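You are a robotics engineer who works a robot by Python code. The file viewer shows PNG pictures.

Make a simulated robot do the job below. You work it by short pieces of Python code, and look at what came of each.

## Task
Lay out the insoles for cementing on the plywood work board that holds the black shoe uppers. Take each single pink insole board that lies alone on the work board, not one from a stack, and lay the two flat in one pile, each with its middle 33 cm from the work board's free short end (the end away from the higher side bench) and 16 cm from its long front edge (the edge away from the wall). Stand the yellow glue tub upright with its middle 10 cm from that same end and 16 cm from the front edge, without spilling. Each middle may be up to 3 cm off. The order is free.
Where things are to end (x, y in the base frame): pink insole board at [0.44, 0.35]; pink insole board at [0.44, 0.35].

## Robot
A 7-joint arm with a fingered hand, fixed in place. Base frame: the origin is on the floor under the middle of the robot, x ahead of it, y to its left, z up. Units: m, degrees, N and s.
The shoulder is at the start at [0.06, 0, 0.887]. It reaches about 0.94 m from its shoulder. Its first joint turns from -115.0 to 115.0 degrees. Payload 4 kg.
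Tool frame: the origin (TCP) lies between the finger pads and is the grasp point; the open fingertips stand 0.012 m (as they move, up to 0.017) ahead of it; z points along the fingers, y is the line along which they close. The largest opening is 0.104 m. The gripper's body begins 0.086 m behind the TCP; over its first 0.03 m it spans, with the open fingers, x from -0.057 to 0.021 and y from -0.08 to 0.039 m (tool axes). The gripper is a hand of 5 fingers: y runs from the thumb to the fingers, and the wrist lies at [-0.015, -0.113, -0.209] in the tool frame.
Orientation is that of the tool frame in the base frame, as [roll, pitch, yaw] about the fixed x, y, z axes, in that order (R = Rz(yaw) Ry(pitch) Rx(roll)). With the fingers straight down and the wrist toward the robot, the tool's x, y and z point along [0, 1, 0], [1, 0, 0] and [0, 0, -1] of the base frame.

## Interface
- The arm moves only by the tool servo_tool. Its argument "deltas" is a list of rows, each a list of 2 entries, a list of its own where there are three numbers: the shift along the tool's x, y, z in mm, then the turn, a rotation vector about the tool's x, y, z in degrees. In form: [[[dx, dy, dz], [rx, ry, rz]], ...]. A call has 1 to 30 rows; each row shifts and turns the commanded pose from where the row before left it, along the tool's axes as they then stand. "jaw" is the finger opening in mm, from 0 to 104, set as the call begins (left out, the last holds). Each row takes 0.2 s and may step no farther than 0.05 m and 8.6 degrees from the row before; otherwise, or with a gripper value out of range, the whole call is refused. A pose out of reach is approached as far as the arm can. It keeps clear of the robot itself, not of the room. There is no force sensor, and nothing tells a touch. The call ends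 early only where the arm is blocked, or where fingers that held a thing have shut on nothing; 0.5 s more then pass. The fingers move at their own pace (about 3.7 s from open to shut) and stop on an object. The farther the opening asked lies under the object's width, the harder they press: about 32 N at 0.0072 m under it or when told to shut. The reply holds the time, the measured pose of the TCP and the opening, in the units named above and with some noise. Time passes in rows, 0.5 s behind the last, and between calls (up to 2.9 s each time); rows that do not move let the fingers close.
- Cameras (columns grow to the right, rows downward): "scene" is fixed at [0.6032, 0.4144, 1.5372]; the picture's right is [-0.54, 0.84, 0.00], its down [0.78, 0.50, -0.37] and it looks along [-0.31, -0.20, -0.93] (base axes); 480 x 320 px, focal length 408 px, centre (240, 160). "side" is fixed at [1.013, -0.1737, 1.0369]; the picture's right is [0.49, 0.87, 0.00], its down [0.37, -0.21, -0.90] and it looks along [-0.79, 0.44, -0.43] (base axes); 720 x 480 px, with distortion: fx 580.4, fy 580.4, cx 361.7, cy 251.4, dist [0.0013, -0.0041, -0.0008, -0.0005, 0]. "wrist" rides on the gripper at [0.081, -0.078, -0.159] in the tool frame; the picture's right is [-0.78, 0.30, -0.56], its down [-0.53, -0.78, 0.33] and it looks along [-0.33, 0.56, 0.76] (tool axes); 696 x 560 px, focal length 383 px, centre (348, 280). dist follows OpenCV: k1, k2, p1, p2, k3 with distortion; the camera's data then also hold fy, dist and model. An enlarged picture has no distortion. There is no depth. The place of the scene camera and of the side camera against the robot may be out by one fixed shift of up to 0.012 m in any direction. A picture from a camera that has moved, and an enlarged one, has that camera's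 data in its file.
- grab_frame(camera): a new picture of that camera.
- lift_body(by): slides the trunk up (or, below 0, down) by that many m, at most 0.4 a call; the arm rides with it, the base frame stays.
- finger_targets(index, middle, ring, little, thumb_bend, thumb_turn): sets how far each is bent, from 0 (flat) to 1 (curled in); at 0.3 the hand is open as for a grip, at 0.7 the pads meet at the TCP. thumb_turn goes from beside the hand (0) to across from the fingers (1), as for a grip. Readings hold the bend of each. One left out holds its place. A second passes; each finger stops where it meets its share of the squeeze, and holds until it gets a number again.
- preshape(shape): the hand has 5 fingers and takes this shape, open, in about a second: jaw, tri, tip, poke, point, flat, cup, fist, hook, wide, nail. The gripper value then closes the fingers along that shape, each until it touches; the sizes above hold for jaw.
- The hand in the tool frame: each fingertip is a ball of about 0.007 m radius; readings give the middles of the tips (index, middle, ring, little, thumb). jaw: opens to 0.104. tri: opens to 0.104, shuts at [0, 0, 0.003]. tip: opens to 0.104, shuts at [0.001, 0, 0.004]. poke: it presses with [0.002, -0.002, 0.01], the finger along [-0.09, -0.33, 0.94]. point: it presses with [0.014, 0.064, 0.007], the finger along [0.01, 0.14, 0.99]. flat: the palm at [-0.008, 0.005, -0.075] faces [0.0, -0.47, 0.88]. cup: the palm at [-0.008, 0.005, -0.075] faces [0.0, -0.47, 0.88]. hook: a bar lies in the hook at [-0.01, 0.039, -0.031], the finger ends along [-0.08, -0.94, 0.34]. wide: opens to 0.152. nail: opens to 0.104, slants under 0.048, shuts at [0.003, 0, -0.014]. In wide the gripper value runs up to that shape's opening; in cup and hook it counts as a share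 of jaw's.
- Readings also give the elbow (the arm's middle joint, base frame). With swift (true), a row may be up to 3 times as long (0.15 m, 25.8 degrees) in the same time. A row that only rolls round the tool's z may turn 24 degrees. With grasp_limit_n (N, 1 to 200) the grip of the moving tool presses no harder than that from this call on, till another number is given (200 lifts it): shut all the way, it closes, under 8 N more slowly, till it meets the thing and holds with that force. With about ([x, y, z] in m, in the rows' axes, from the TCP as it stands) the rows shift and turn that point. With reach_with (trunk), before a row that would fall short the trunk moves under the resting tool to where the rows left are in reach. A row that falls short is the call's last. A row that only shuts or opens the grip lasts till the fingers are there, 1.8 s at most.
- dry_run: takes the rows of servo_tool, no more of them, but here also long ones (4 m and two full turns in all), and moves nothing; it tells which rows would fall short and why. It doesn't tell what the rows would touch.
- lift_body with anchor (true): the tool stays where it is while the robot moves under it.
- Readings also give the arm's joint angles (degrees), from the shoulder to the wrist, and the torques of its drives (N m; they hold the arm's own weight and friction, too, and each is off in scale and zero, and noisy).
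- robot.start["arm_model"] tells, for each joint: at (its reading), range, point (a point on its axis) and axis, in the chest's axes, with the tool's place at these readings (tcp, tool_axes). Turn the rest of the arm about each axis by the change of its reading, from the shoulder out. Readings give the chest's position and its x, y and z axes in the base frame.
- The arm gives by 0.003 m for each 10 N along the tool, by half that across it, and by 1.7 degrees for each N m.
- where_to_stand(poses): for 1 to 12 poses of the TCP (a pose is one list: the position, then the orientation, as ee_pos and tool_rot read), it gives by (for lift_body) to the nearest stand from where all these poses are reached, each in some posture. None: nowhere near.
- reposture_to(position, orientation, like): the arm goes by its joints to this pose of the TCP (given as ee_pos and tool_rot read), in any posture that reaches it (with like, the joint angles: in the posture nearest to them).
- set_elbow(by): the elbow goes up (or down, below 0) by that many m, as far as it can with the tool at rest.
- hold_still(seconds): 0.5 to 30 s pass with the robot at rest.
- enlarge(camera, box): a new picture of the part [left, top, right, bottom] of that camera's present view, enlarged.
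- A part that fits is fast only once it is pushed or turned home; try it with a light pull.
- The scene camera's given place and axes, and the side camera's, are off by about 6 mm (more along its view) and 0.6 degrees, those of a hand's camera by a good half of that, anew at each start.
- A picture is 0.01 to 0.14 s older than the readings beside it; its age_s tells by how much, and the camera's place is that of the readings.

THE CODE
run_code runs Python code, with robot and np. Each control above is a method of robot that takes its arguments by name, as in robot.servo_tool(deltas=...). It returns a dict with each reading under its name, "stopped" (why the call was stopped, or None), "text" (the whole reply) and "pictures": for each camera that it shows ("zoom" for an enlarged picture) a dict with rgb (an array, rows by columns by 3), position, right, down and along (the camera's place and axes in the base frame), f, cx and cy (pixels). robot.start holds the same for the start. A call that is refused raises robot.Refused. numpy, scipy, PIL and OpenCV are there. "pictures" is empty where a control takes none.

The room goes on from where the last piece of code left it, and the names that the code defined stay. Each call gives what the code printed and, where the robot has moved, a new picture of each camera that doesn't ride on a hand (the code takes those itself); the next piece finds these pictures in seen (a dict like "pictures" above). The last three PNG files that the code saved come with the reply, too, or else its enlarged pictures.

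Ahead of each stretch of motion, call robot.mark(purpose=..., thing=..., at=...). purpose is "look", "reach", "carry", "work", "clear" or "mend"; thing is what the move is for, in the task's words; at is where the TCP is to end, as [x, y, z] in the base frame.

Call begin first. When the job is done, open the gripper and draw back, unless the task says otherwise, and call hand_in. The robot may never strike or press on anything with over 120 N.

Request:
begin()

```text
The code runs in /workdir/runs/start0.
t: 0.0
ee_pos: [0.0858, 0.4787, 0.8488]
tool_rot: [-180.0, 0.1, 90.2]
opening: 0.1037
shape: jaw
bend: [0.3, 0.3, 0.3, 0.3, 0.3, 0.97]
fingertips: [[0.0065, 0.0582, 0.0028], [-0.0112, 0.0589, 0.0041], [-0.0287, 0.0589, 0.0002], [-0.0426, 0.057, -0.0189], [0.0008, -0.0582, 0.0011]]
joint angles: [-66.3, 33.6, 49.6, 88.7, 122.0, -90.8, -54.2]
joint torques: [-0.11, -14.55, 2.35, -6.16, -0.64, -0.63, 0.17]
elbow: [0.1378, 0.1779, 1.1792]
trunk travel left (down, up): [-0.467, 0.523]
chest position: [-0.0003, 0.0027, 0.8867]
chest axes: [[1.0, 0.0004, -0.0001], [-0.0004, 1.0, -0.0022], [0.0001, 0.0022, 1.0]]
at 0 s; pictures: scene, side
```

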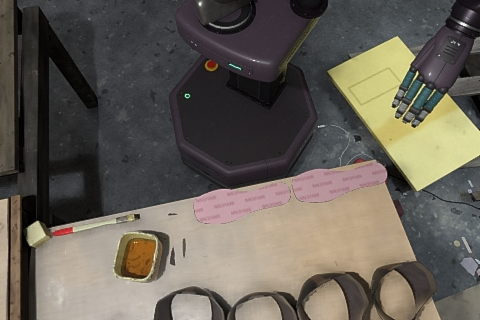

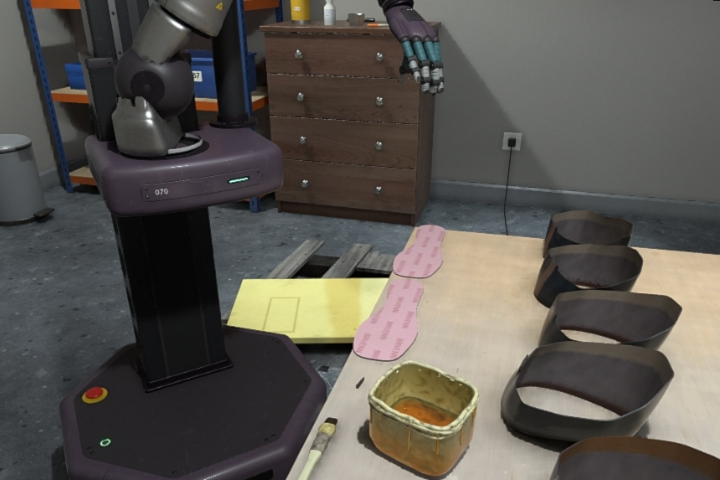

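```python
import numpy as np, cv2
from PIL import Image
S=robot.start
print(S.keys())
for k,v in S.items():
    if k!='pictures': print(k,v)
for k,p in S['pictures'].items():
    print(k,{a:(b if a!='rgb' else b.shape) for a,b in p.items()})
def save(p,name,scale=1):
    im=Image.fromarray(np.asarray(p['rgb']).astype(np.uint8))
    if scale!=1: im=im.resize((int(im.width*scale),int(im.height*scale)),Image.LANCZOS)
    im.save(name)
w=robot.grab_frame(camera='wrist')
print(w['text'])
save(S['pictures']['scene'],'a.png',3)
save(S['pictures']['side'],'b.png',2)
save(w['pictures']['wrist'],'c.png',1.5)
```

```text
dict_keys(['stopped', 'text', 't', 'ee_pos', 'tool_rot', 'opening', 'shape', 'bend', 'fingertips', 'joint angles', 'joint torques', 'elbow', 'trunk travel left (down, up)', 'chest position', 'chest axes', 'pictures', 'arm_model'])
stopped None
text t: 0.0
ee_pos: [0.0858, 0.4787, 0.8488]
tool_rot: [-180.0, 0.1, 90.2]
opening: 0.1037
shape: jaw
bend: [0.3, 0.3, 0.3, 0.3, 0.3, 0.97]
fingertips: [[0.0065, 0.0582, 0.0028], [-0.0112, 0.0589, 0.0041], [-0.0287, 0.0589, 0.0002], [-0.0426, 0.057, -0.0189], [0.0008, -0.0582, 0.0011]]
joint angles: [-66.3, 33.6, 49.6, 88.7, 122.0, -90.8, -54.2]
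joint torques: [-0.11, -14.55, 2.35, -6.16, -0.64, -0.63, 0.17]
elbow: [0.1378, 0.1779, 1.1792]
trunk travel left (down, up): [-0.467, 0.523]
chest position: [-0.0003, 0.0027, 0.8867]
chest axes: [[1.0, 0.0004, -0.0001], [-0.0004, 1.0, -0.0022], [0.0001, 0.0022, 1.0]]
t 0.0
ee_pos [0.0858, 0.4787, 0.8488]
tool_rot [-180.0, 0.1, 90.2]
opening 0.1037
shape jaw
bend [0.3, 0.3, 0.3, 0.3, 0.3, 0.97]
fingertips [[0.0065, 0.0582, 0.0028], [-0.0112, 0.0589, 0.0041], [-0.0287, 0.0589, 0.0002], [-0.0426, 0.057, -0.0189], [0.0008, -0.0582, 0.0011]]
joint angles [-66.3, 33.6, 49.6, 88.7, 122.0, -90.8, -54.2]
joint torques [-0.11, -14.55, 2.35, -6.16, -0.64, -0.63, 0.17]
elbow [0.1378, 0.1779, 1.1792]
trunk travel left (down, up) [-0.467, 0.523]
chest position [-0.0003, 0.0027, 0.8867]
chest axes [[1.0, 0.0004, -0.0001], [-0.0004, 1.0, -0.0022], [0.0001, 0.0022, 1.0]]
arm_model {'at': [-66.31, 33.61, 49.64, 88.73, 122.02, -90.82, -54.19], 'range': [[-112.0, 112.0], [-18.0, 155.0], [-147.0, 147.0], [2.0, 152.0], [-164.0, 164.0], [-115.0, 115.0], [-172.0, 172.0]], 'point': [[0.0599, -0.0017, -0.0999], [0.0599, -0.0019, 0.0001], [0.0833, 0.0511, 0.0877], [0.1377, 0.1748, 0.292], [0.0844, 0.2657, 0.2541], [-0.0289, 0.4589, 0.1736], [0.0133, 0.4592, 0.1178]], 'axis': [[0.0001, 0.0022, -1.0], [-0.9157, 0.4018, 0.0008], [0.2223, 0.505, 0.834], [-0.848, -0.3219, 0.421], [-0.476, 0.8118, -0.3382], [0.6471, 0.5838, 0.4904], [0.6023, 0.0031, -0.7983]], 'slides': [False, False, False, False, False, False, False], 'tcp': [0.0847, 0.4747, -0.0355], 'tool_axes': [[-0.0005, 1.0, 0.0034], [1.0, 0.0005, 0.0006], [0.0006, 0.0034, -1.0]]}
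scene {'position': array([0.6032, 0.4144, 1.5372]), 'right': array([-0.5381,  0.8429,  0.    ]), 'down': array([ 0.7822,  0.4994, -0.3725]), 'along': array([-0.314 , -0.2005, -0.928 ]), 'f': 407.6, 'cx': 240.0, 'cy': 160.0, 'age_s': 0.122, 'rgb': (320, 480, 3)}
wrist {'position': array([0.0054, 0.5597, 1.0077]), 'right': array([ 0.2959, -0.7755,  0.5577]), 'down': array([-0.7769, -0.535 , -0.3319]), 'along': array([ 0.5558, -0.3351, -0.7608]), 'f': 383.0, 'cx': 348.0, 'cy': 280.0, 'age_s': 0.106, 'rgb': (560, 696, 3)}
side {'position': array([ 1.013 , -0.1737,  1.0369]), 'right': array([0.4884, 0.8726, 0.    ]), 'down': array([ 0.3733, -0.2089, -0.9039]), 'along': array([-0.7887,  0.4414, -0.4278]), 'f': 580.4, 'cx': 361.7, 'cy': 251.4, 'fy': 580.4, 'dist': array([ 0.0013, -0.0041, -0.0008, -0.0005,  0.    ]), 'model': 'radial', 'age_s': 0.113, 'rgb': (480, 720, 3)}
taken
at 0 s; pictures: a.png, b.png, c.png
```

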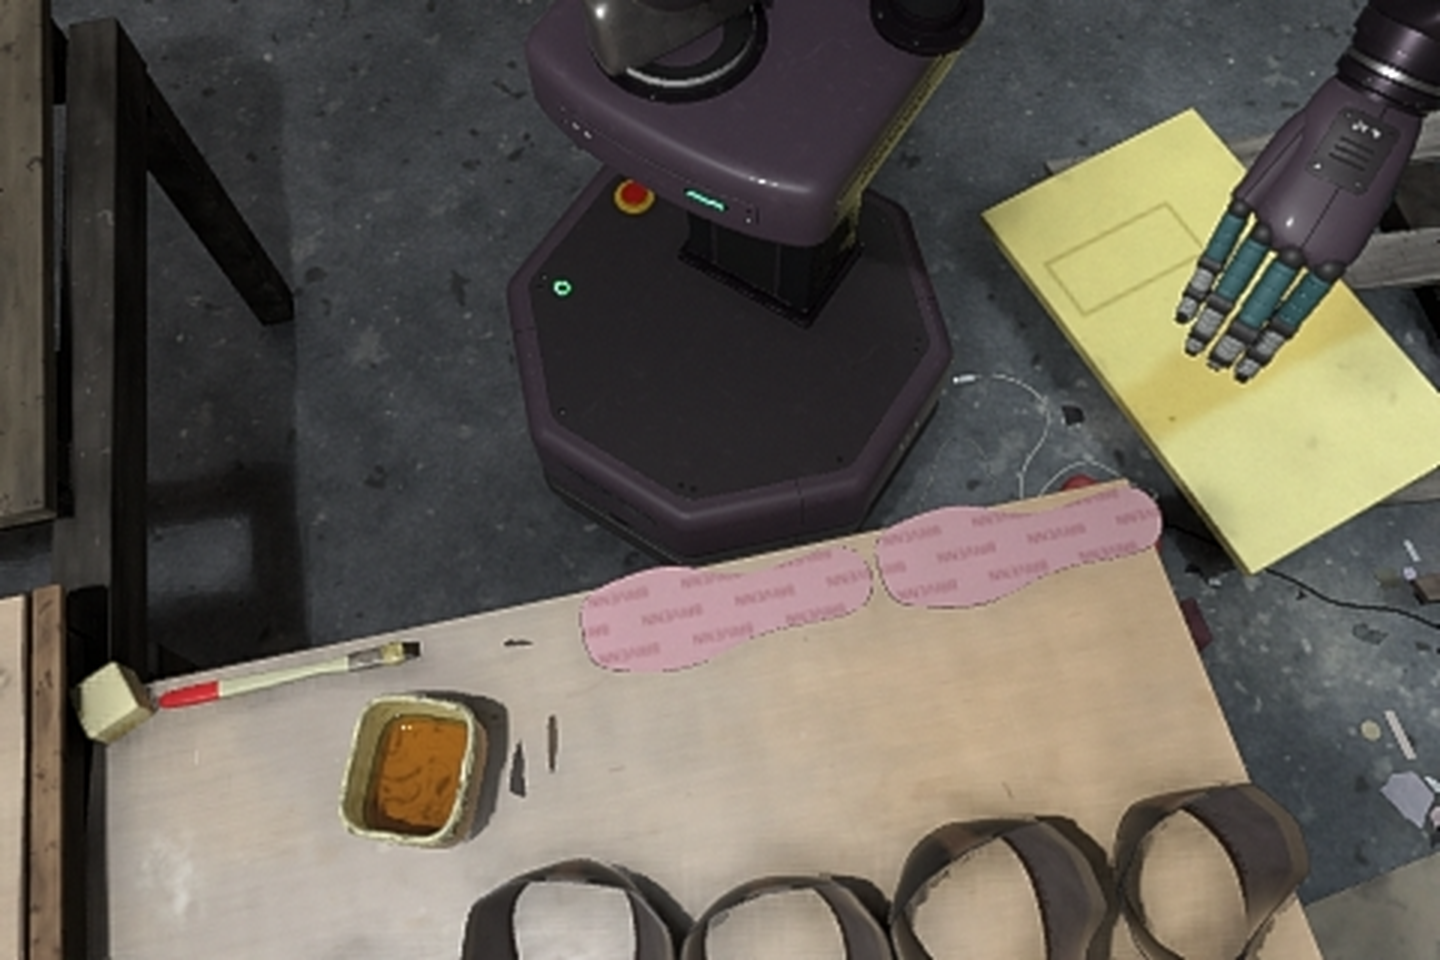

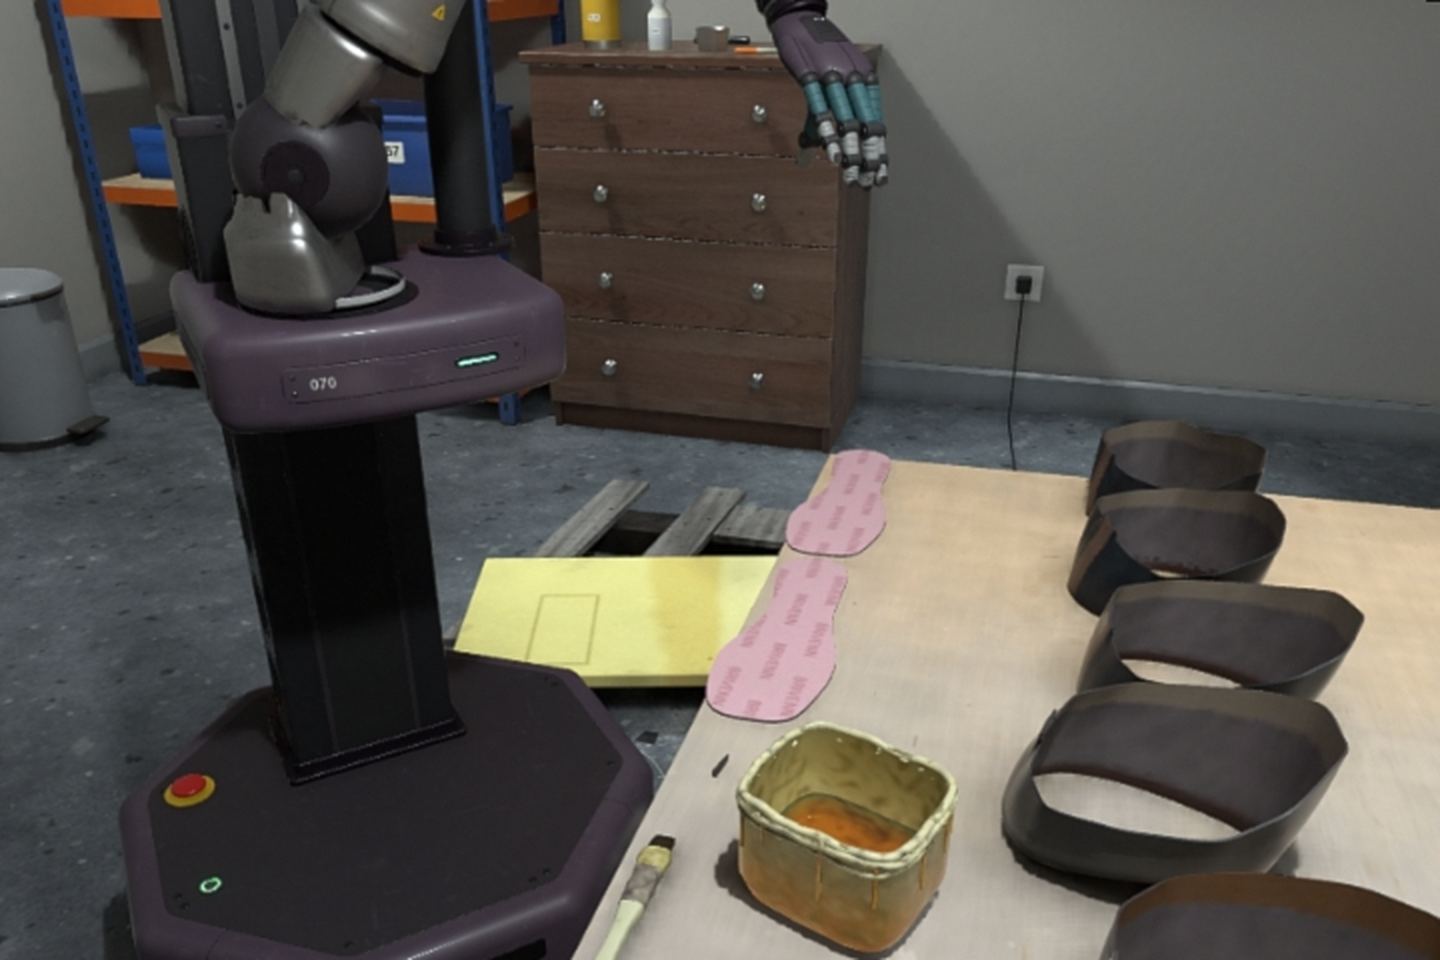

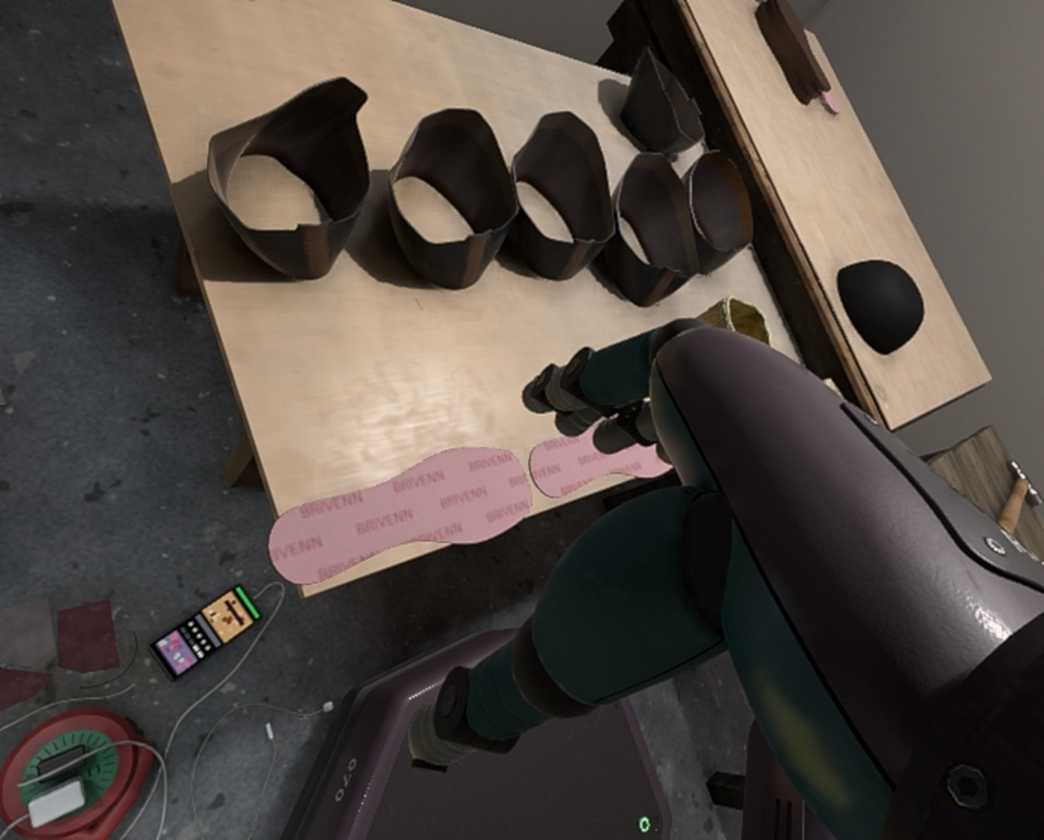

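```python
P0=dict(S['pictures']); P0['wrist']=w['pictures']['wrist']
def zoom(cam,box,name=None):
    r=robot.enlarge(camera=cam,box=list(box)); p=r['pictures']['zoom']
    if name: save(p,name)
    return p
z1=zoom('scene',[280,140,400,220],'a.png')
z2=zoom('side',[340,210,460,290],'b.png')
z3=zoom('wrist',[160,270,380,420],'c.png')
for p in (z1,z2,z3): print({a:(b if a!='rgb' else b.shape) for a,b in p.items()})
```

```text
{'position': array([0.6032, 0.4144, 1.5372]), 'right': array([-0.5381,  0.8429,  0.    ]), 'down': array([ 0.7822,  0.4994, -0.3725]), 'along': array([-0.314 , -0.2005, -0.928 ]), 'f': 1630.2, 'cx': -160.0, 'cy': 80.0, 'age_s': 0.122, 'rgb': (320, 480, 3)}
{'position': array([ 1.013 , -0.1737,  1.0369]), 'right': array([0.4884, 0.8726, 0.    ]), 'down': array([ 0.3733, -0.2089, -0.9039]), 'along': array([-0.7887,  0.4414, -0.4278]), 'f': 3482.0, 'cx': 130.0, 'cy': 249.3, 'age_s': 0.113, 'rgb': (482, 720, 3)}
{'position': array([0.0054, 0.5597, 1.0077]), 'right': array([ 0.2959, -0.7755,  0.5577]), 'down': array([-0.7769, -0.535 , -0.3319]), 'along': array([ 0.5558, -0.3351, -0.7608]), 'f': 1211.7, 'cx': 594.8, 'cy': 74.4, 'age_s': 0.106, 'rgb': (560, 696, 3)}
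at 0 s; pictures: a.png, b.png, c.png
```

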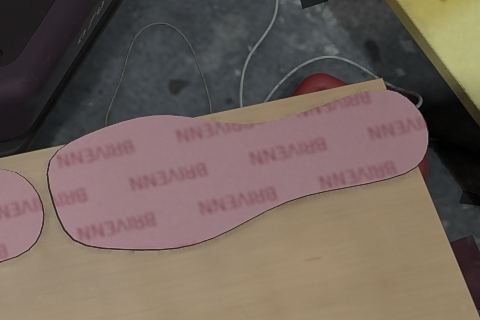

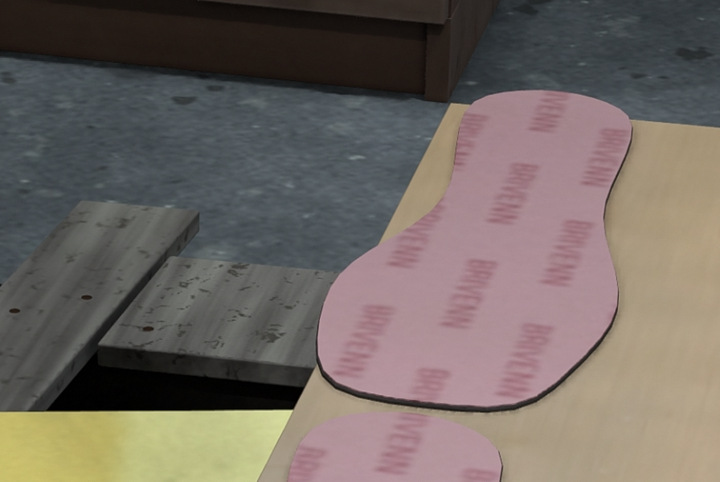

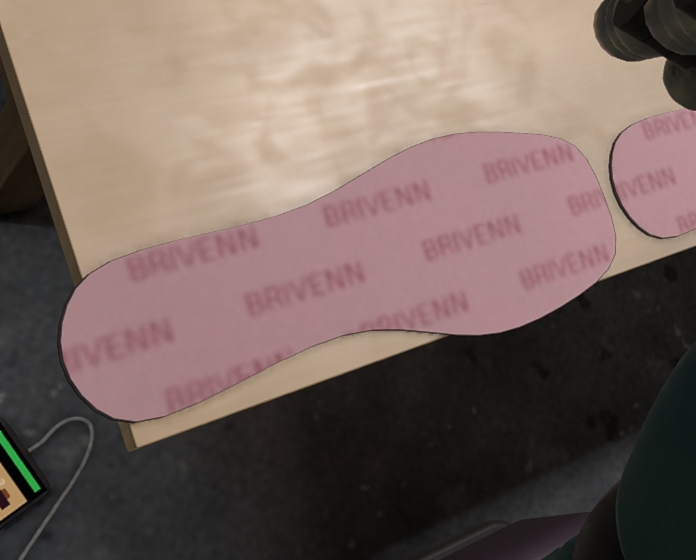

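```python
def ray(p,u,v):
    fx=p['f']; fy=p.get('fy',fx)
    x=(u-p['cx'])/fx; y=(v-p['cy'])/fy
    d=np.array(p['along'])+x*np.array(p['right'])+y*np.array(p['down'])
    return np.array(p['position'],float),d/np.linalg.norm(d)
def tri(*obs):
    A=np.zeros((3,3));b=np.zeros(3);rs=[]
    for p,u,v in obs:
        o,d=ray(p,u,v);M=np.eye(3)-np.outer(d,d);A+=M;b+=M@o;rs.append((o,M))
    X=np.linalg.solve(A,b)
    return X,[round(float(np.linalg.norm(M@(X-o))),4) for o,M in rs]
def onz(p,u,v,z):
    o,d=ray(p,u,v);return o+d*(z-o[2])/d[2]
def proj(p,X):
    X=np.asarray(X,float)-np.array(p['position'])
    z=X@np.array(p['along'])
    return np.stack([p['cx']+p['f']*(X@np.array(p['right']))/z,p['cy']+p['f']*(X@np.array(p['down']))/z],-1)
np.set_printoptions(precision=4,suppress=True,linewidth=150)
print(tri((z1,383,79),(z2,450,103),(z3,136,447)))
print(tri((z1,383,79),(z2,450,103)))
print(tri((z1,383,79),(z3,136,447)))
print(tri((z2,450,103),(z3,136,447)))
z4=zoom('scene',[180,160,300,240],'a.png')
z5=zoom('side',[320,270,470,370],'b.png')
z6=zoom('side',[330,350,520,480],'c.png')
```

```text
(array([0.0862, 0.4829, 0.5633]), [0.0153, 0.0087, 0.009])
(array([0.0704, 0.494 , 0.5481]), [0.0082, 0.0082])
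(array([0.0902, 0.4875, 0.5811]), [0.0101, 0.0101])
(array([0.0895, 0.4731, 0.5624]), [0.0015, 0.0015])
at 0 s; pictures: a.png, b.png, c.png
```

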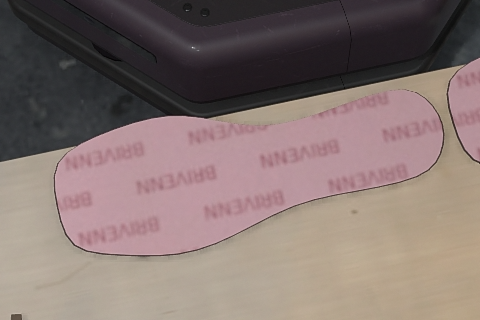

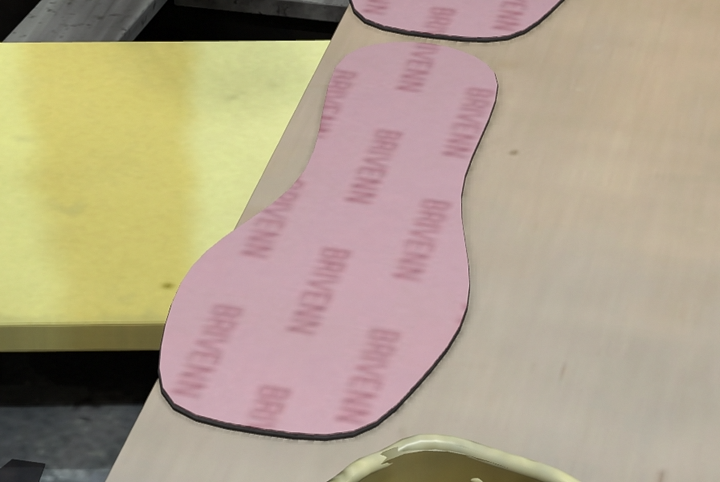

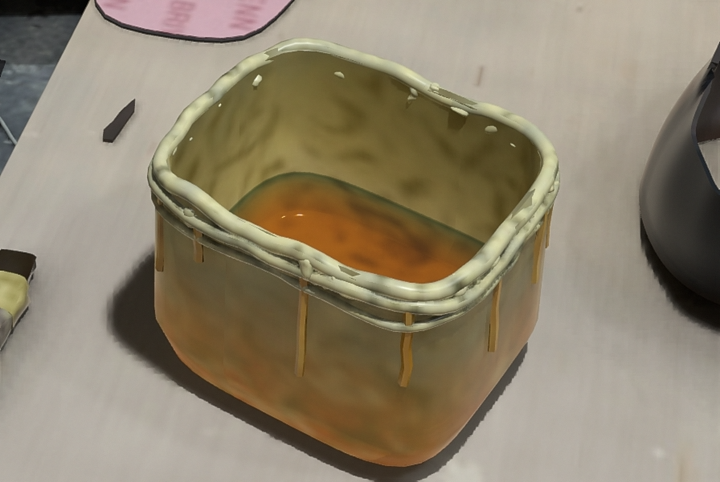

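```python
from scipy.spatial.transform import Rotation as Rot
def Rof(r): return Rot.from_euler('xyz',r['tool_rot'],degrees=True).as_matrix()
def tips(r): return np.array(r['ee_pos'])+np.array(r['fingertips'])@Rof(r).T
z7=zoom('scene',[375,75,465,135])
z8=zoom('side',[365,25,485,105])
def draw(p,pts,name,scale=2,lines=None):
    im=cv2.resize(np.asarray(p['rgb']).astype(np.uint8),None,fx=scale,fy=scale,interpolation=cv2.INTER_CUBIC)
    for i,X in enumerate(pts):
        u,v=proj(p,X)*scale
        cv2.circle(im,(int(u),int(v)),3,(255,0,0),-1); cv2.putText(im,str(i),(int(u)+4,int(v)-4),0,0.5,(255,255,0),1)
    for L in (lines or []):
        q=(proj(p,np.array(L))*scale).astype(np.int32); cv2.polylines(im,[q],False,(0,255,0),1)
    Image.fromarray(im).save(name)
T=tips(S);print(T)
draw(z7,T,'a.png');draw(z8,T,'b.png');draw(P0['wrist'],T,'c.png')
for n,(u,v) in dict(corner=(376,160),edge2=(50,227),end2=(440,320),tub=(138,256)).items(): print(n,onz(P0['scene'],u,v,0.56))
```

```text
[[0.144  0.4854 0.846 ]
 [0.1447 0.4677 0.8447]
 [0.1448 0.4502 0.8487]
 [0.1429 0.4363 0.8678]
 [0.0276 0.4793 0.8477]]
corner [0.0835 0.4994 0.56  ]
edge2 [ 0.6678 -0.0907  0.56  ]
end2 [0.3567 0.7866 0.56  ]
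tub [0.6079 0.1317 0.56  ]
at 0 s; pictures: a.png, b.png, c.png
```

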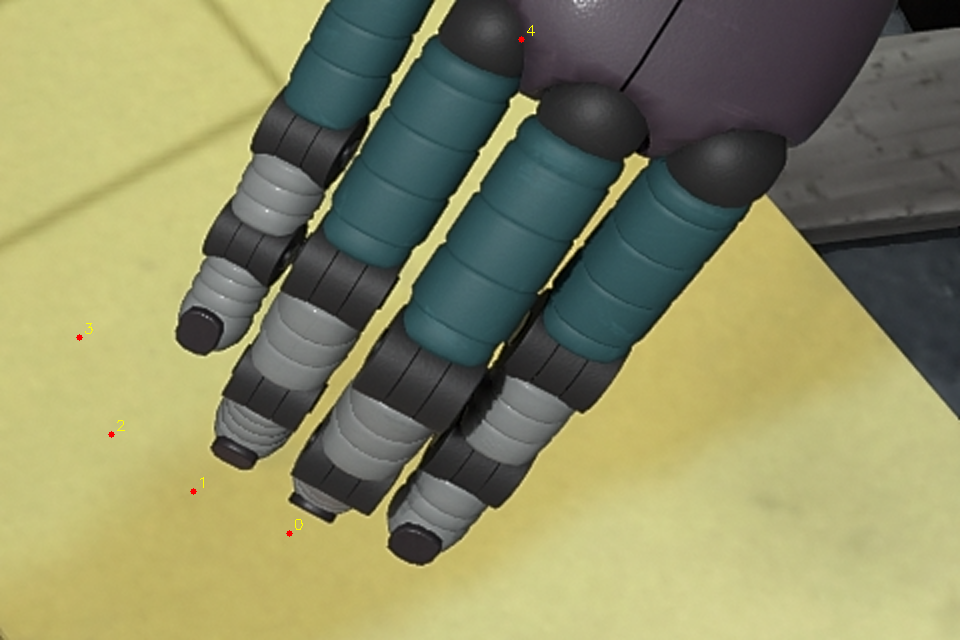

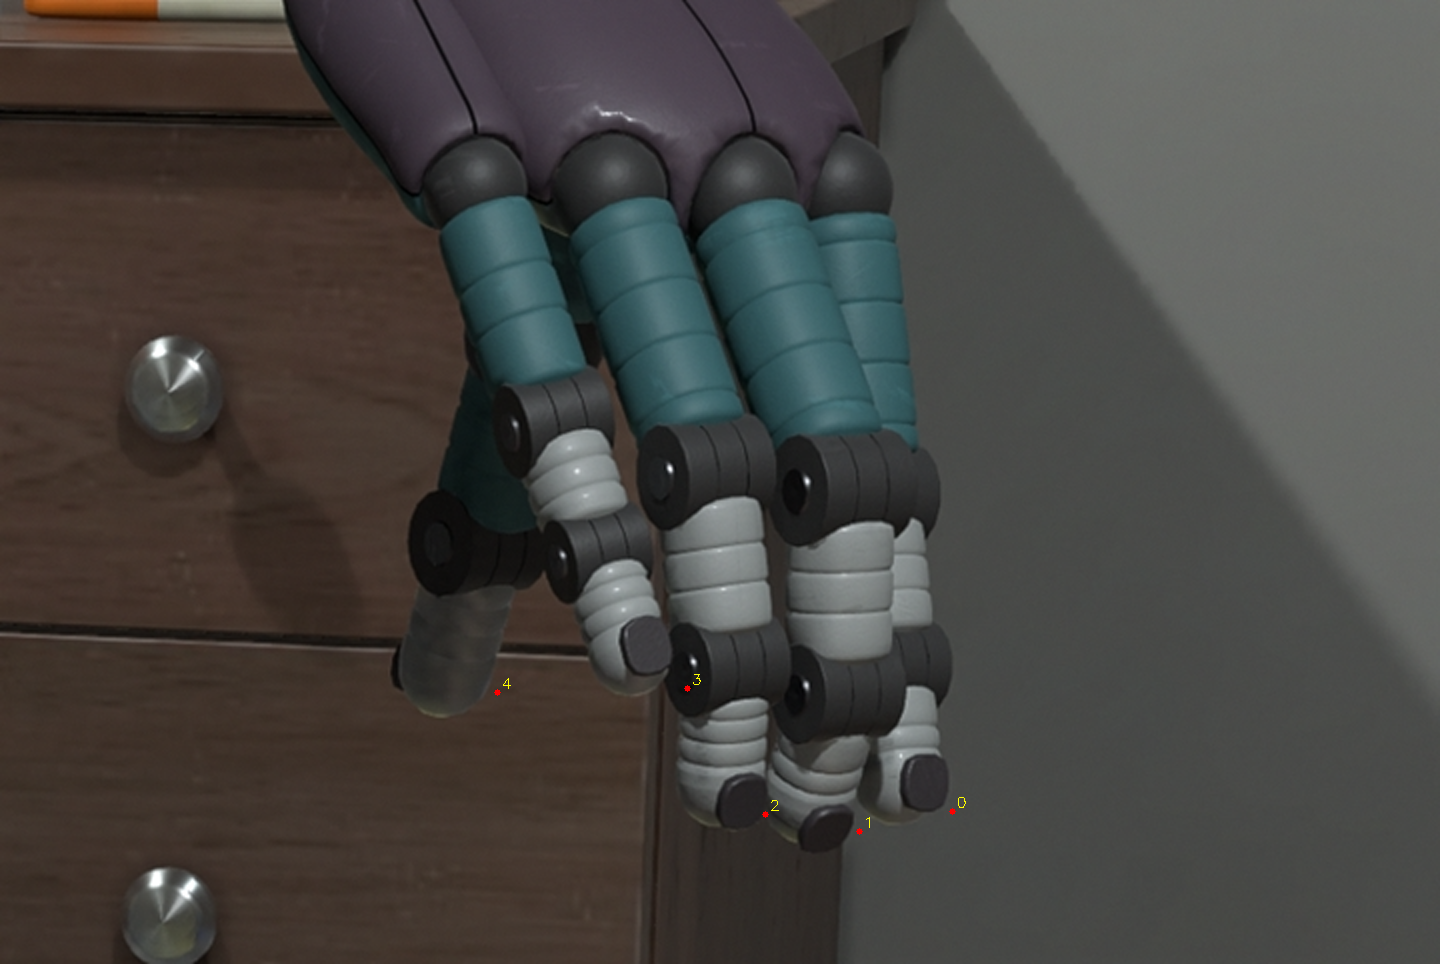

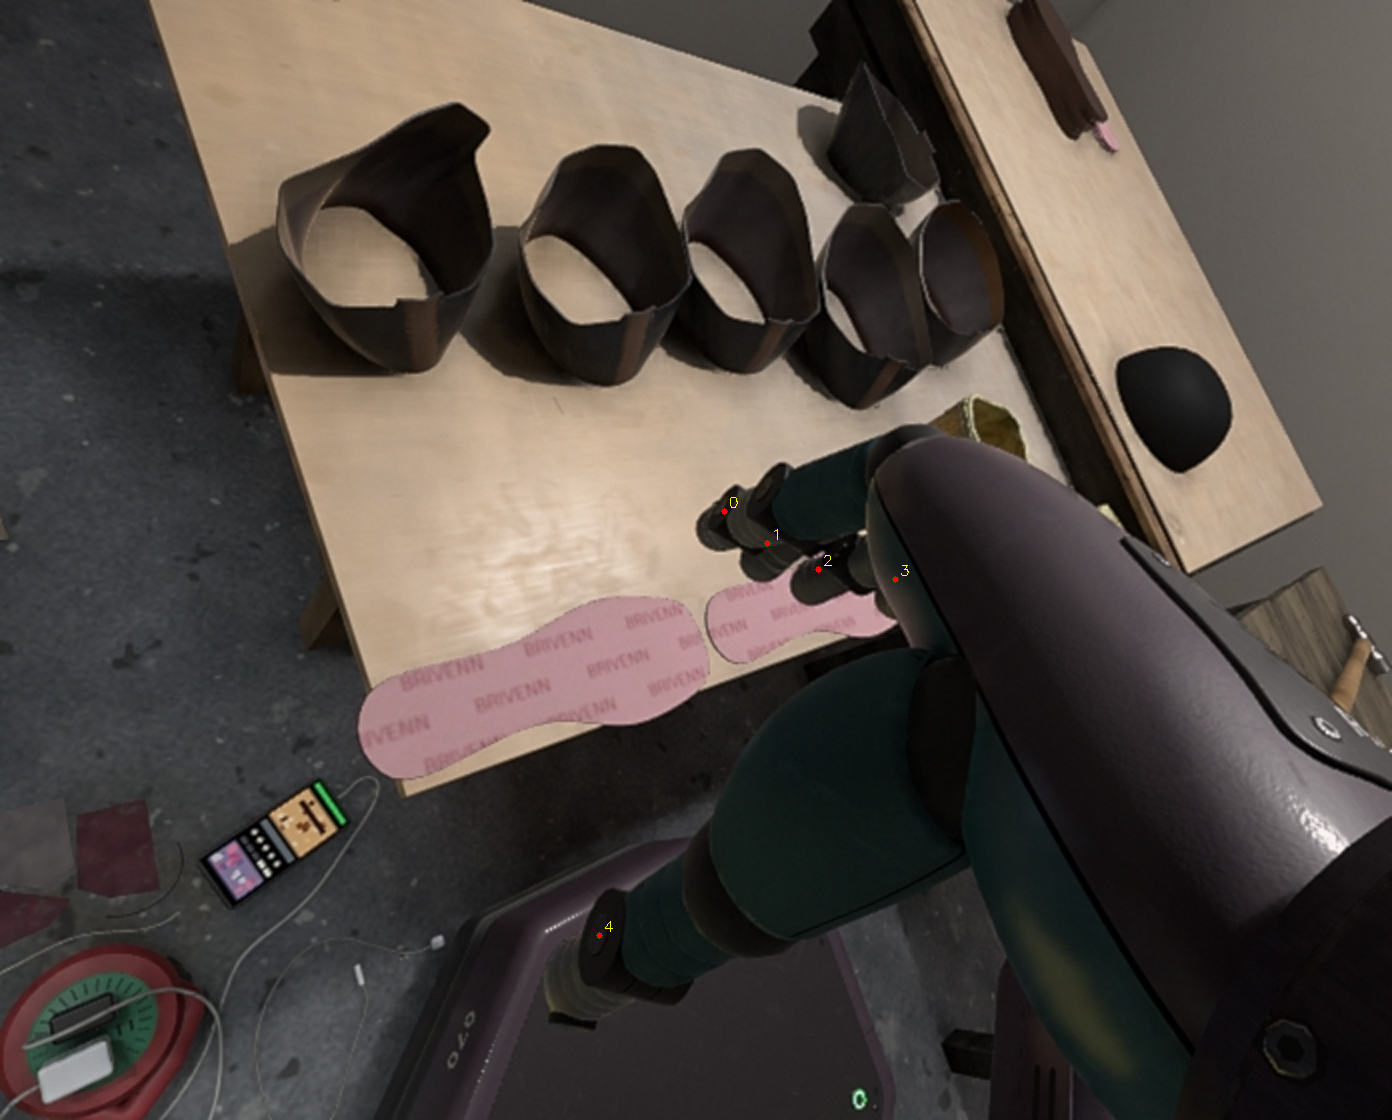

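```python
z9=zoom('wrist',[330,220,470,332])
z10=zoom('wrist',[240,420,380,532])
def bright(p,g=0.55):
    q=dict(p); q['rgb']=(255*(np.asarray(p['rgb'])/255.)**g).astype(np.uint8); return q
draw(bright(z9),T,'a.png',1.5);draw(bright(z10),T,'b.png',1.5)
C0=np.array([0.089,0.475]); ang=np.radians(-45.3); U=np.array([np.cos(ang),np.sin(ang)]); V=np.array([-U[1],U[0]])
def rect(p,z,ur,vr,res=0.001):
    us=np.arange(ur[0],ur[1],res); vs=np.arange(vr[1],vr[0],-res)
    uu,vv=np.meshgrid(us,vs)
    X=np.dstack([C0[0]+uu*U[0]+vv*V[0],C0[1]+uu*U[1]+vv*V[1],np.full_like(uu,z)])
    q=proj(p,X).astype(np.float32)
    return cv2.remap(np.asarray(p['rgb']).astype(np.uint8),q[...,0]-0.5,q[...,1]-0.5,cv2.INTER_CUBIC)
ims=[rect(P0[k],0.563,(-0.05,0.95),(-0.05,0.3),0.0008) for k in ('scene','side','wrist')]
Image.fromarray(np.vstack(ims)).save('c.png')
```

```text
at 0 s; pictures: a.png, b.png, c.png
```

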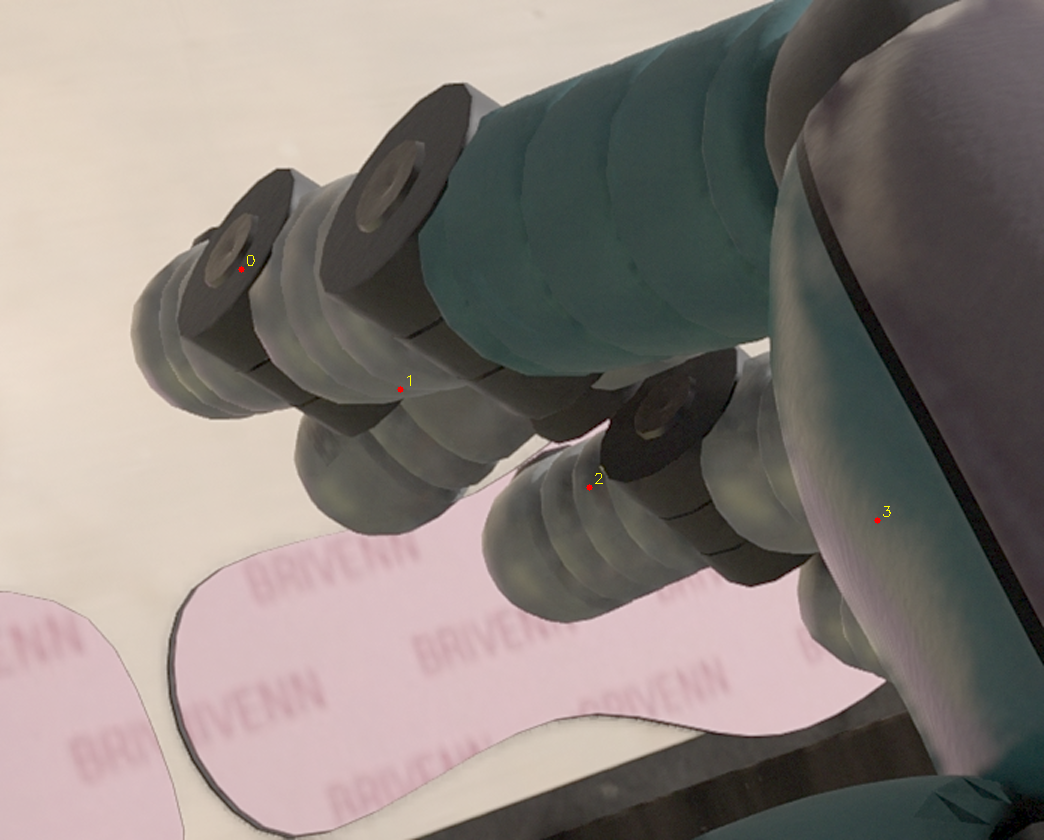

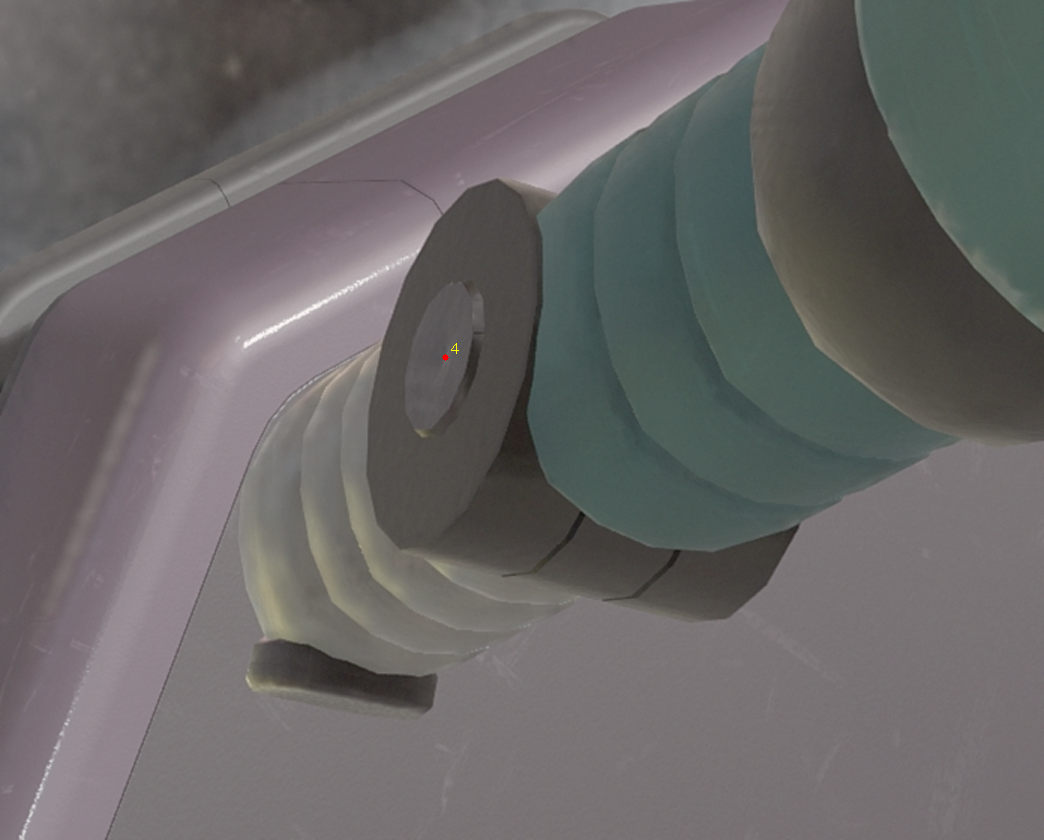

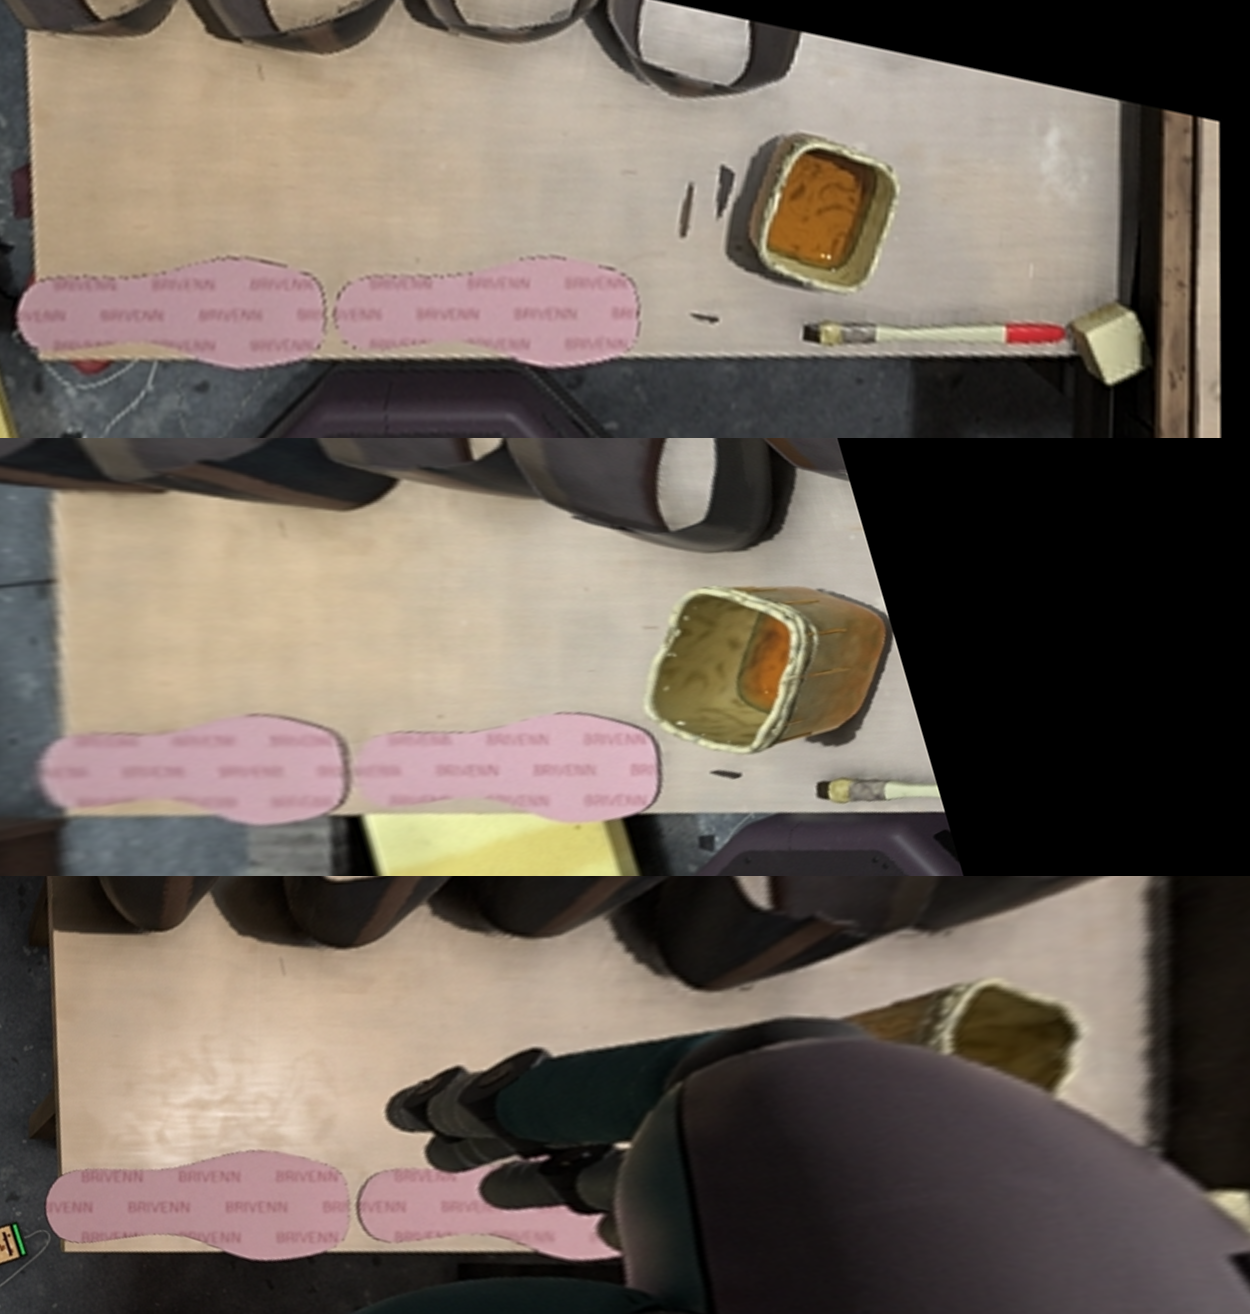

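```python
from scipy.optimize import least_squares
def W(u,v,z): 
    q=C0+u*U+v*V; return np.array([q[0],q[1],z])
def UV(X):
    d=np.asarray(X)[...,:2]-C0; return np.stack([d@U,d@V],-1)
def nrm(p,u,v): return np.array([(u-p['cx'])/p['f'],(v-p['cy'])/p['f']])
res=0.0004; ur=(-0.06,0.75); vr=(-0.05,0.28); zz=0.563
def rp2n(p,x,y): 
    X=W(ur[0]+x*res,vr[1]-y*res,zz); return nrm(p,*proj(p,X))
def g(im): 
    a=cv2.cvtColor(im,cv2.COLOR_RGB2GRAY).astype(np.float32); return cv2.GaussianBlur(a,(0,0),2)
z11=zoom('scene',[90,200,210,290])
def match(pa,pb,u,v,du,dv,hw=70,hh=35,sr=22):
    A=g(rect(pa,zz,ur,vr,res));B=g(rect(pb,zz,ur,vr,res))
    x=int((u-ur[0])/res);y=int((vr[1]-v)/res);xb=int((u+du-ur[0])/res);yb=int((vr[1]-v-dv)/res)
    t=A[y-hh:y+hh+1,x-hw:x+hw+1]; s=B[yb-hh-sr:yb+hh+sr+1,xb-hw-sr:xb+hw+sr+1]
    m=cv2.matchTemplate(s,t,cv2.TM_CCOEFF_NORMED);_,mx,_,l=cv2.minMaxLoc(m)
    return rp2n(pa,x,y),rp2n(pb,xb+l[0]-sr,yb+l[1]-sr),mx,(l[0]-sr,l[1]-sr)
feat=[]
def px2uv(x,y): return -0.05+x*0.0008,0.3-y*0.0008
for (x,y,pa,pb,pc) in [(132,315,z1,z2,z3),(230,315,z1,z2,z3),(183,286,z1,z2,z3),(280,286,z1,z2,z3),(447,314,z4,z5,None),(545,314,z4,z5,None),(498,284,z4,z5,None),(596,284,z4,z5,None),(400,289,z4,z5,z9)]:
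    u,v=px2uv(x,y)
    a,b,m,l=match(pa,pb,u,v,0.017,-0.015,hh=22); f={'scene':a,'side':b}; s=[m,l]
    if pc is not None:
        a,c,m,l=match(pa,pc,u,v,0.021,-0.013,hh=22); f['wrist']=c; s+=[m,l]
    print(x,y,s); feat.append((f,0.003,W(u,v,zz)))
u,v=px2uv(705,318); a,b,m,l=match(z11,z6,u,v,0.017,-0.015,hw=45,hh=22);print(m,l);feat.append(({'scene':a,'side':b},0.001,W(u,v,zz)))
feat.append(({'scene':nrm(z1,383,79),'side':nrm(z2,450,103),'wrist':nrm(z3,136,447)},0,W(0,0,zz)))
tipobs=[]
for i,(x,y) in enumerate([(426,517),(328,480),(250,425),(215,316)]): tipobs.append(('scene',nrm(z7,x/2,y/2),T[i]))
for i,(x,y) in enumerate([(900,783),(810,805),(718,786),(628,655),(445,670)]): tipobs.append(('side',nrm(z8,x/2,y/2),T[i]))
for i,(x,y) in enumerate([(217,332),(382,449),(566,540),(878,595)]): tipobs.append(('wrist',nrm(z9,x/1.5,y/1.5),T[i]))
tipobs.append(('wrist',nrm(z10,392/1.5,520/1.5),T[4]))
cams=['scene','side','wrist']
def corr(p,c):
    R=np.array([p['right'],p['down'],p['along']]).T
    q=dict(p); q['position']=np.array(p['position'])+R@c[:3]
    R2=R@Rot.from_rotvec(c[3:6]).as_matrix()
    q['right'],q['down'],q['along']=R2.T
    return q
def pn(p,X):
    X=X-p['position']; z=X@p['along']; return np.array([X@p['right']/z,X@p['down']/z]),z
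def resid(x):
    cs={k:corr(P0[k],x[6*i:6*i+6]) for i,k in enumerate(cams)}
    sh=x[18:21]; zt=x[21]; r=[]
    for i,k in enumerate(cams):
        R=np.array([P0[k]['right'],P0[k]['down'],P0[k]['along']]).T
        t=x[6*i:6*i+3]-(R.T@sh if k!='wrist' else 0); s=0.6 if k=='wrist' else 1
        r+=list(t/(s*np.array([.004,.004,.008])))+list(x[6*i+3:6*i+6]/(s*np.radians(.45)))
    r+=list(sh/0.006)
    for j,(f,dz,X0) in enumerate(feat):
        X=np.array([x[22+2*j],x[23+2*j],zt+dz])
        for k,n in f.items():
            q,z=pn(cs[k],X); r+=list((q-n)*z/0.0005)
    for k,n,X in tipobs:
        q,z=pn(cs[k],X); r+=list((q-n)*z/0.0012)
    return np.array(r)
x0=np.r_[np.zeros(21),0.563,np.concatenate([f[2][:2] for f in feat])]
sol=least_squares(resid,x0,x_scale=0.01); x=sol.x
cov=np.linalg.inv(sol.jac.T@sol.jac)
for i,k in enumerate(cams): print(k,x[6*i:6*i+3],np.degrees(x[6*i+3:6*i+6]))
print('sh',x[18:21],'zt',x[21],np.sqrt(cov[21,21]),'corner',x[-2:],np.sqrt(np.diag(cov)[-2:]))
print(np.round(sol.fun,1))
```

```text
132 315 [0.9944068789482117, (0, 1), 0.9951738715171814, (1, -1)]
230 315 [0.9949402809143066, (-2, 0), 0.9934212565422058, (-1, -1)]
183 286 [0.9918850064277649, (-3, 1), 0.9686539769172668, (-1, 0)]
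280 286 [0.8277846574783325, (-4, 0), 0.8189429640769958, (-3, 1)]
447 314 [0.9988118410110474, (-4, 0)]
545 314 [0.9980995059013367, (-4, 0)]
498 284 [0.9900203943252563, (-5, 0)]
596 284 [0.8198877573013306, (-4, -2)]
400 289 [0.9972097873687744, (-4, 0), 0.7298335433006287, (-2, 7)]
0.980128288269043 (2, 0)
scene [-0.0087  0.0014  0.008 ] [ 0.1755 -0.8414  0.4237]
side [-0.0011  0.0048 -0.001 ] [0.0208 0.4153 0.195 ]
wrist [ 0.0023 -0.0036  0.006 ] [ 0.3751 -0.0959 -0.0188]
sh [ 0.0032 -0.0043 -0.0031] zt 0.5603952767515338 0.00189312750311156 corner [0.0992 0.4747] [0.0012 0.001 ]
[-0.8 -0.   0.7  0.4 -1.9  0.9  0.3 -0.   0.3  0.   0.9  0.4  0.9 -1.5  1.2  1.4 -0.4 -0.1  0.5 -0.7 -0.5  0.2  0.  -0.1 -0.3  0.3 -0.1  0.3  0.7
  0.1 -0.2  0.5  0.7  0.3  0.1  0.  -0.1  0.4  0.1  0.3  0.5  0.  -0.2  0.5  0.4 -0.1  0.   0.  -0.1 -0.1 -0.1  0.2 -0.1 -0.  -0.1  0.1  0.1 -0.
  0.4 -0.4 -0.3 -0.5 -0.5 -0.7 -0.1 -1.  -1.   0.2 -0.5  0.3  0.6 -0.7 -0.6  0.3  0.7 -0.9 -0.2  0.5  0.3  0.4 -0.3 -0.6 -0.6 -0.2  0.8  0.   0.
 -0.3 -0.3 -0.5  0.   1.   0.6  0.1 -0.4  0.2 -0.1  0.1  0.2  0.8  0.8 -0.3 -0.4  0.  -0.8]
at 0 s; pictures: 013_zoom.png
```

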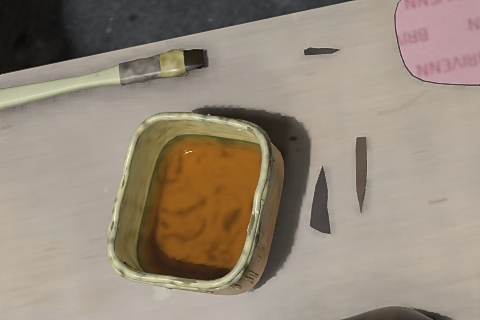

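```python
CC={k:x[6*i:6*i+6].copy() for i,k in enumerate(cams)}; ZT=x[21]
def cz(cam,box,name=None): return corr(zoom(cam,box,name),CC[cam])
cs_,cd_,cw_=[lambda p,k=k: corr(p,CC[k]) for k in cams]
C0=x[-2:].copy()
e=onz(cs_(z11),0,73,ZT); e2=onz(cs_(z11),347,0,ZT); e3=onz(cs_(z1),480,313,ZT)
print(e,e2,np.degrees(np.arctan2(*(e[:2]-C0)[::-1])),np.degrees(np.arctan2(*(e2[:2]-C0)[::-1])),np.degrees(np.arctan2(*(e3[:2]-C0)[::-1])))
ang=np.arctan2(*(e[:2]-C0)[::-1]); U=np.array([np.cos(ang),np.sin(ang)]); V=np.array([-U[1],U[0]])
print('pile',W(.33,.16,ZT),'tub',W(.10,.16,ZT),UV([0.44,0.35]))
def grid(im,ur,vr,res,step=0.02):
    im=im.copy(); o=im.copy()
    for u in np.arange(np.ceil(ur[0]/step)*step,ur[1],step):
        X=int(round((u-ur[0])/res)); cv2.line(o,(X,0),(X,im.shape[0]),(0,0,255),1)
    for v in np.arange(np.ceil(vr[0]/step)*step,vr[1],step):
        Y=int(round((vr[1]-v)/res)); cv2.line(o,(0,Y),(im.shape[1],Y),(0,0,255),1)
    im=cv2.addWeighted(im,0.7,o,0.3,0)
    for u in np.arange(np.ceil(ur[0]/step)*step,ur[1],step):
        cv2.putText(im,'%d'%round(u*1000),(int((u-ur[0])/res)+2,12),0,0.4,(0,255,255),1)
    for v in np.arange(np.ceil(vr[0]/step)*step,vr[1],step):
        cv2.putText(im,'%d'%round(v*1000),(2,int((vr[1]-v)/res)-2),0,0.4,(0,255,255),1)
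    return im
def top(p,z,ur,vr,res=0.00025,step=0.02): return grid(rect(p,z,ur,vr,res),ur,vr,res,step)
Image.fromarray(np.vstack([top(cs_(z1),ZT+.003,(-.04,.26),(-.03,.1)),top(cs_(z4),ZT+.003,(.21,.51),(-.03,.1))[:,:1200]][::1]) if False else np.vstack([top(cs_(z1),ZT+.003,(-.04,.26),(-.03,.1))[:,:1200],top(cs_(z4),ZT+.003,(.21,.51),(-.03,.1))[:,:1200]])).save('a.png')
rows=[]
for h in (0.075,0.085):
    rows.append(np.hstack([top(cs_(z11),ZT+h,(.52,.70),(.03,.21),.0003),top(cd_(z6),ZT+h,(.52,.70),(.03,.21),.0003)]))
Image.fromarray(np.vstack(rows)).save('b.png')
Image.fromarray(np.vstack([top(corr(P0[k],CC[k]),ZT,(-.05,.85),(-.05,.35),.0007,0.05) for k in ('scene','wrist')])).save('c.png')
```

```text
[ 0.6219 -0.0576  0.5604] [0.4527 0.1138 0.5604] -45.521626913840706 -45.598237333038476 46.984936605849455
pile [0.4446 0.3513 0.5604] tub [0.2835 0.5154 0.5604] [0.3277 0.1558]
at 0 s; pictures: a.png, b.png, c.png
```

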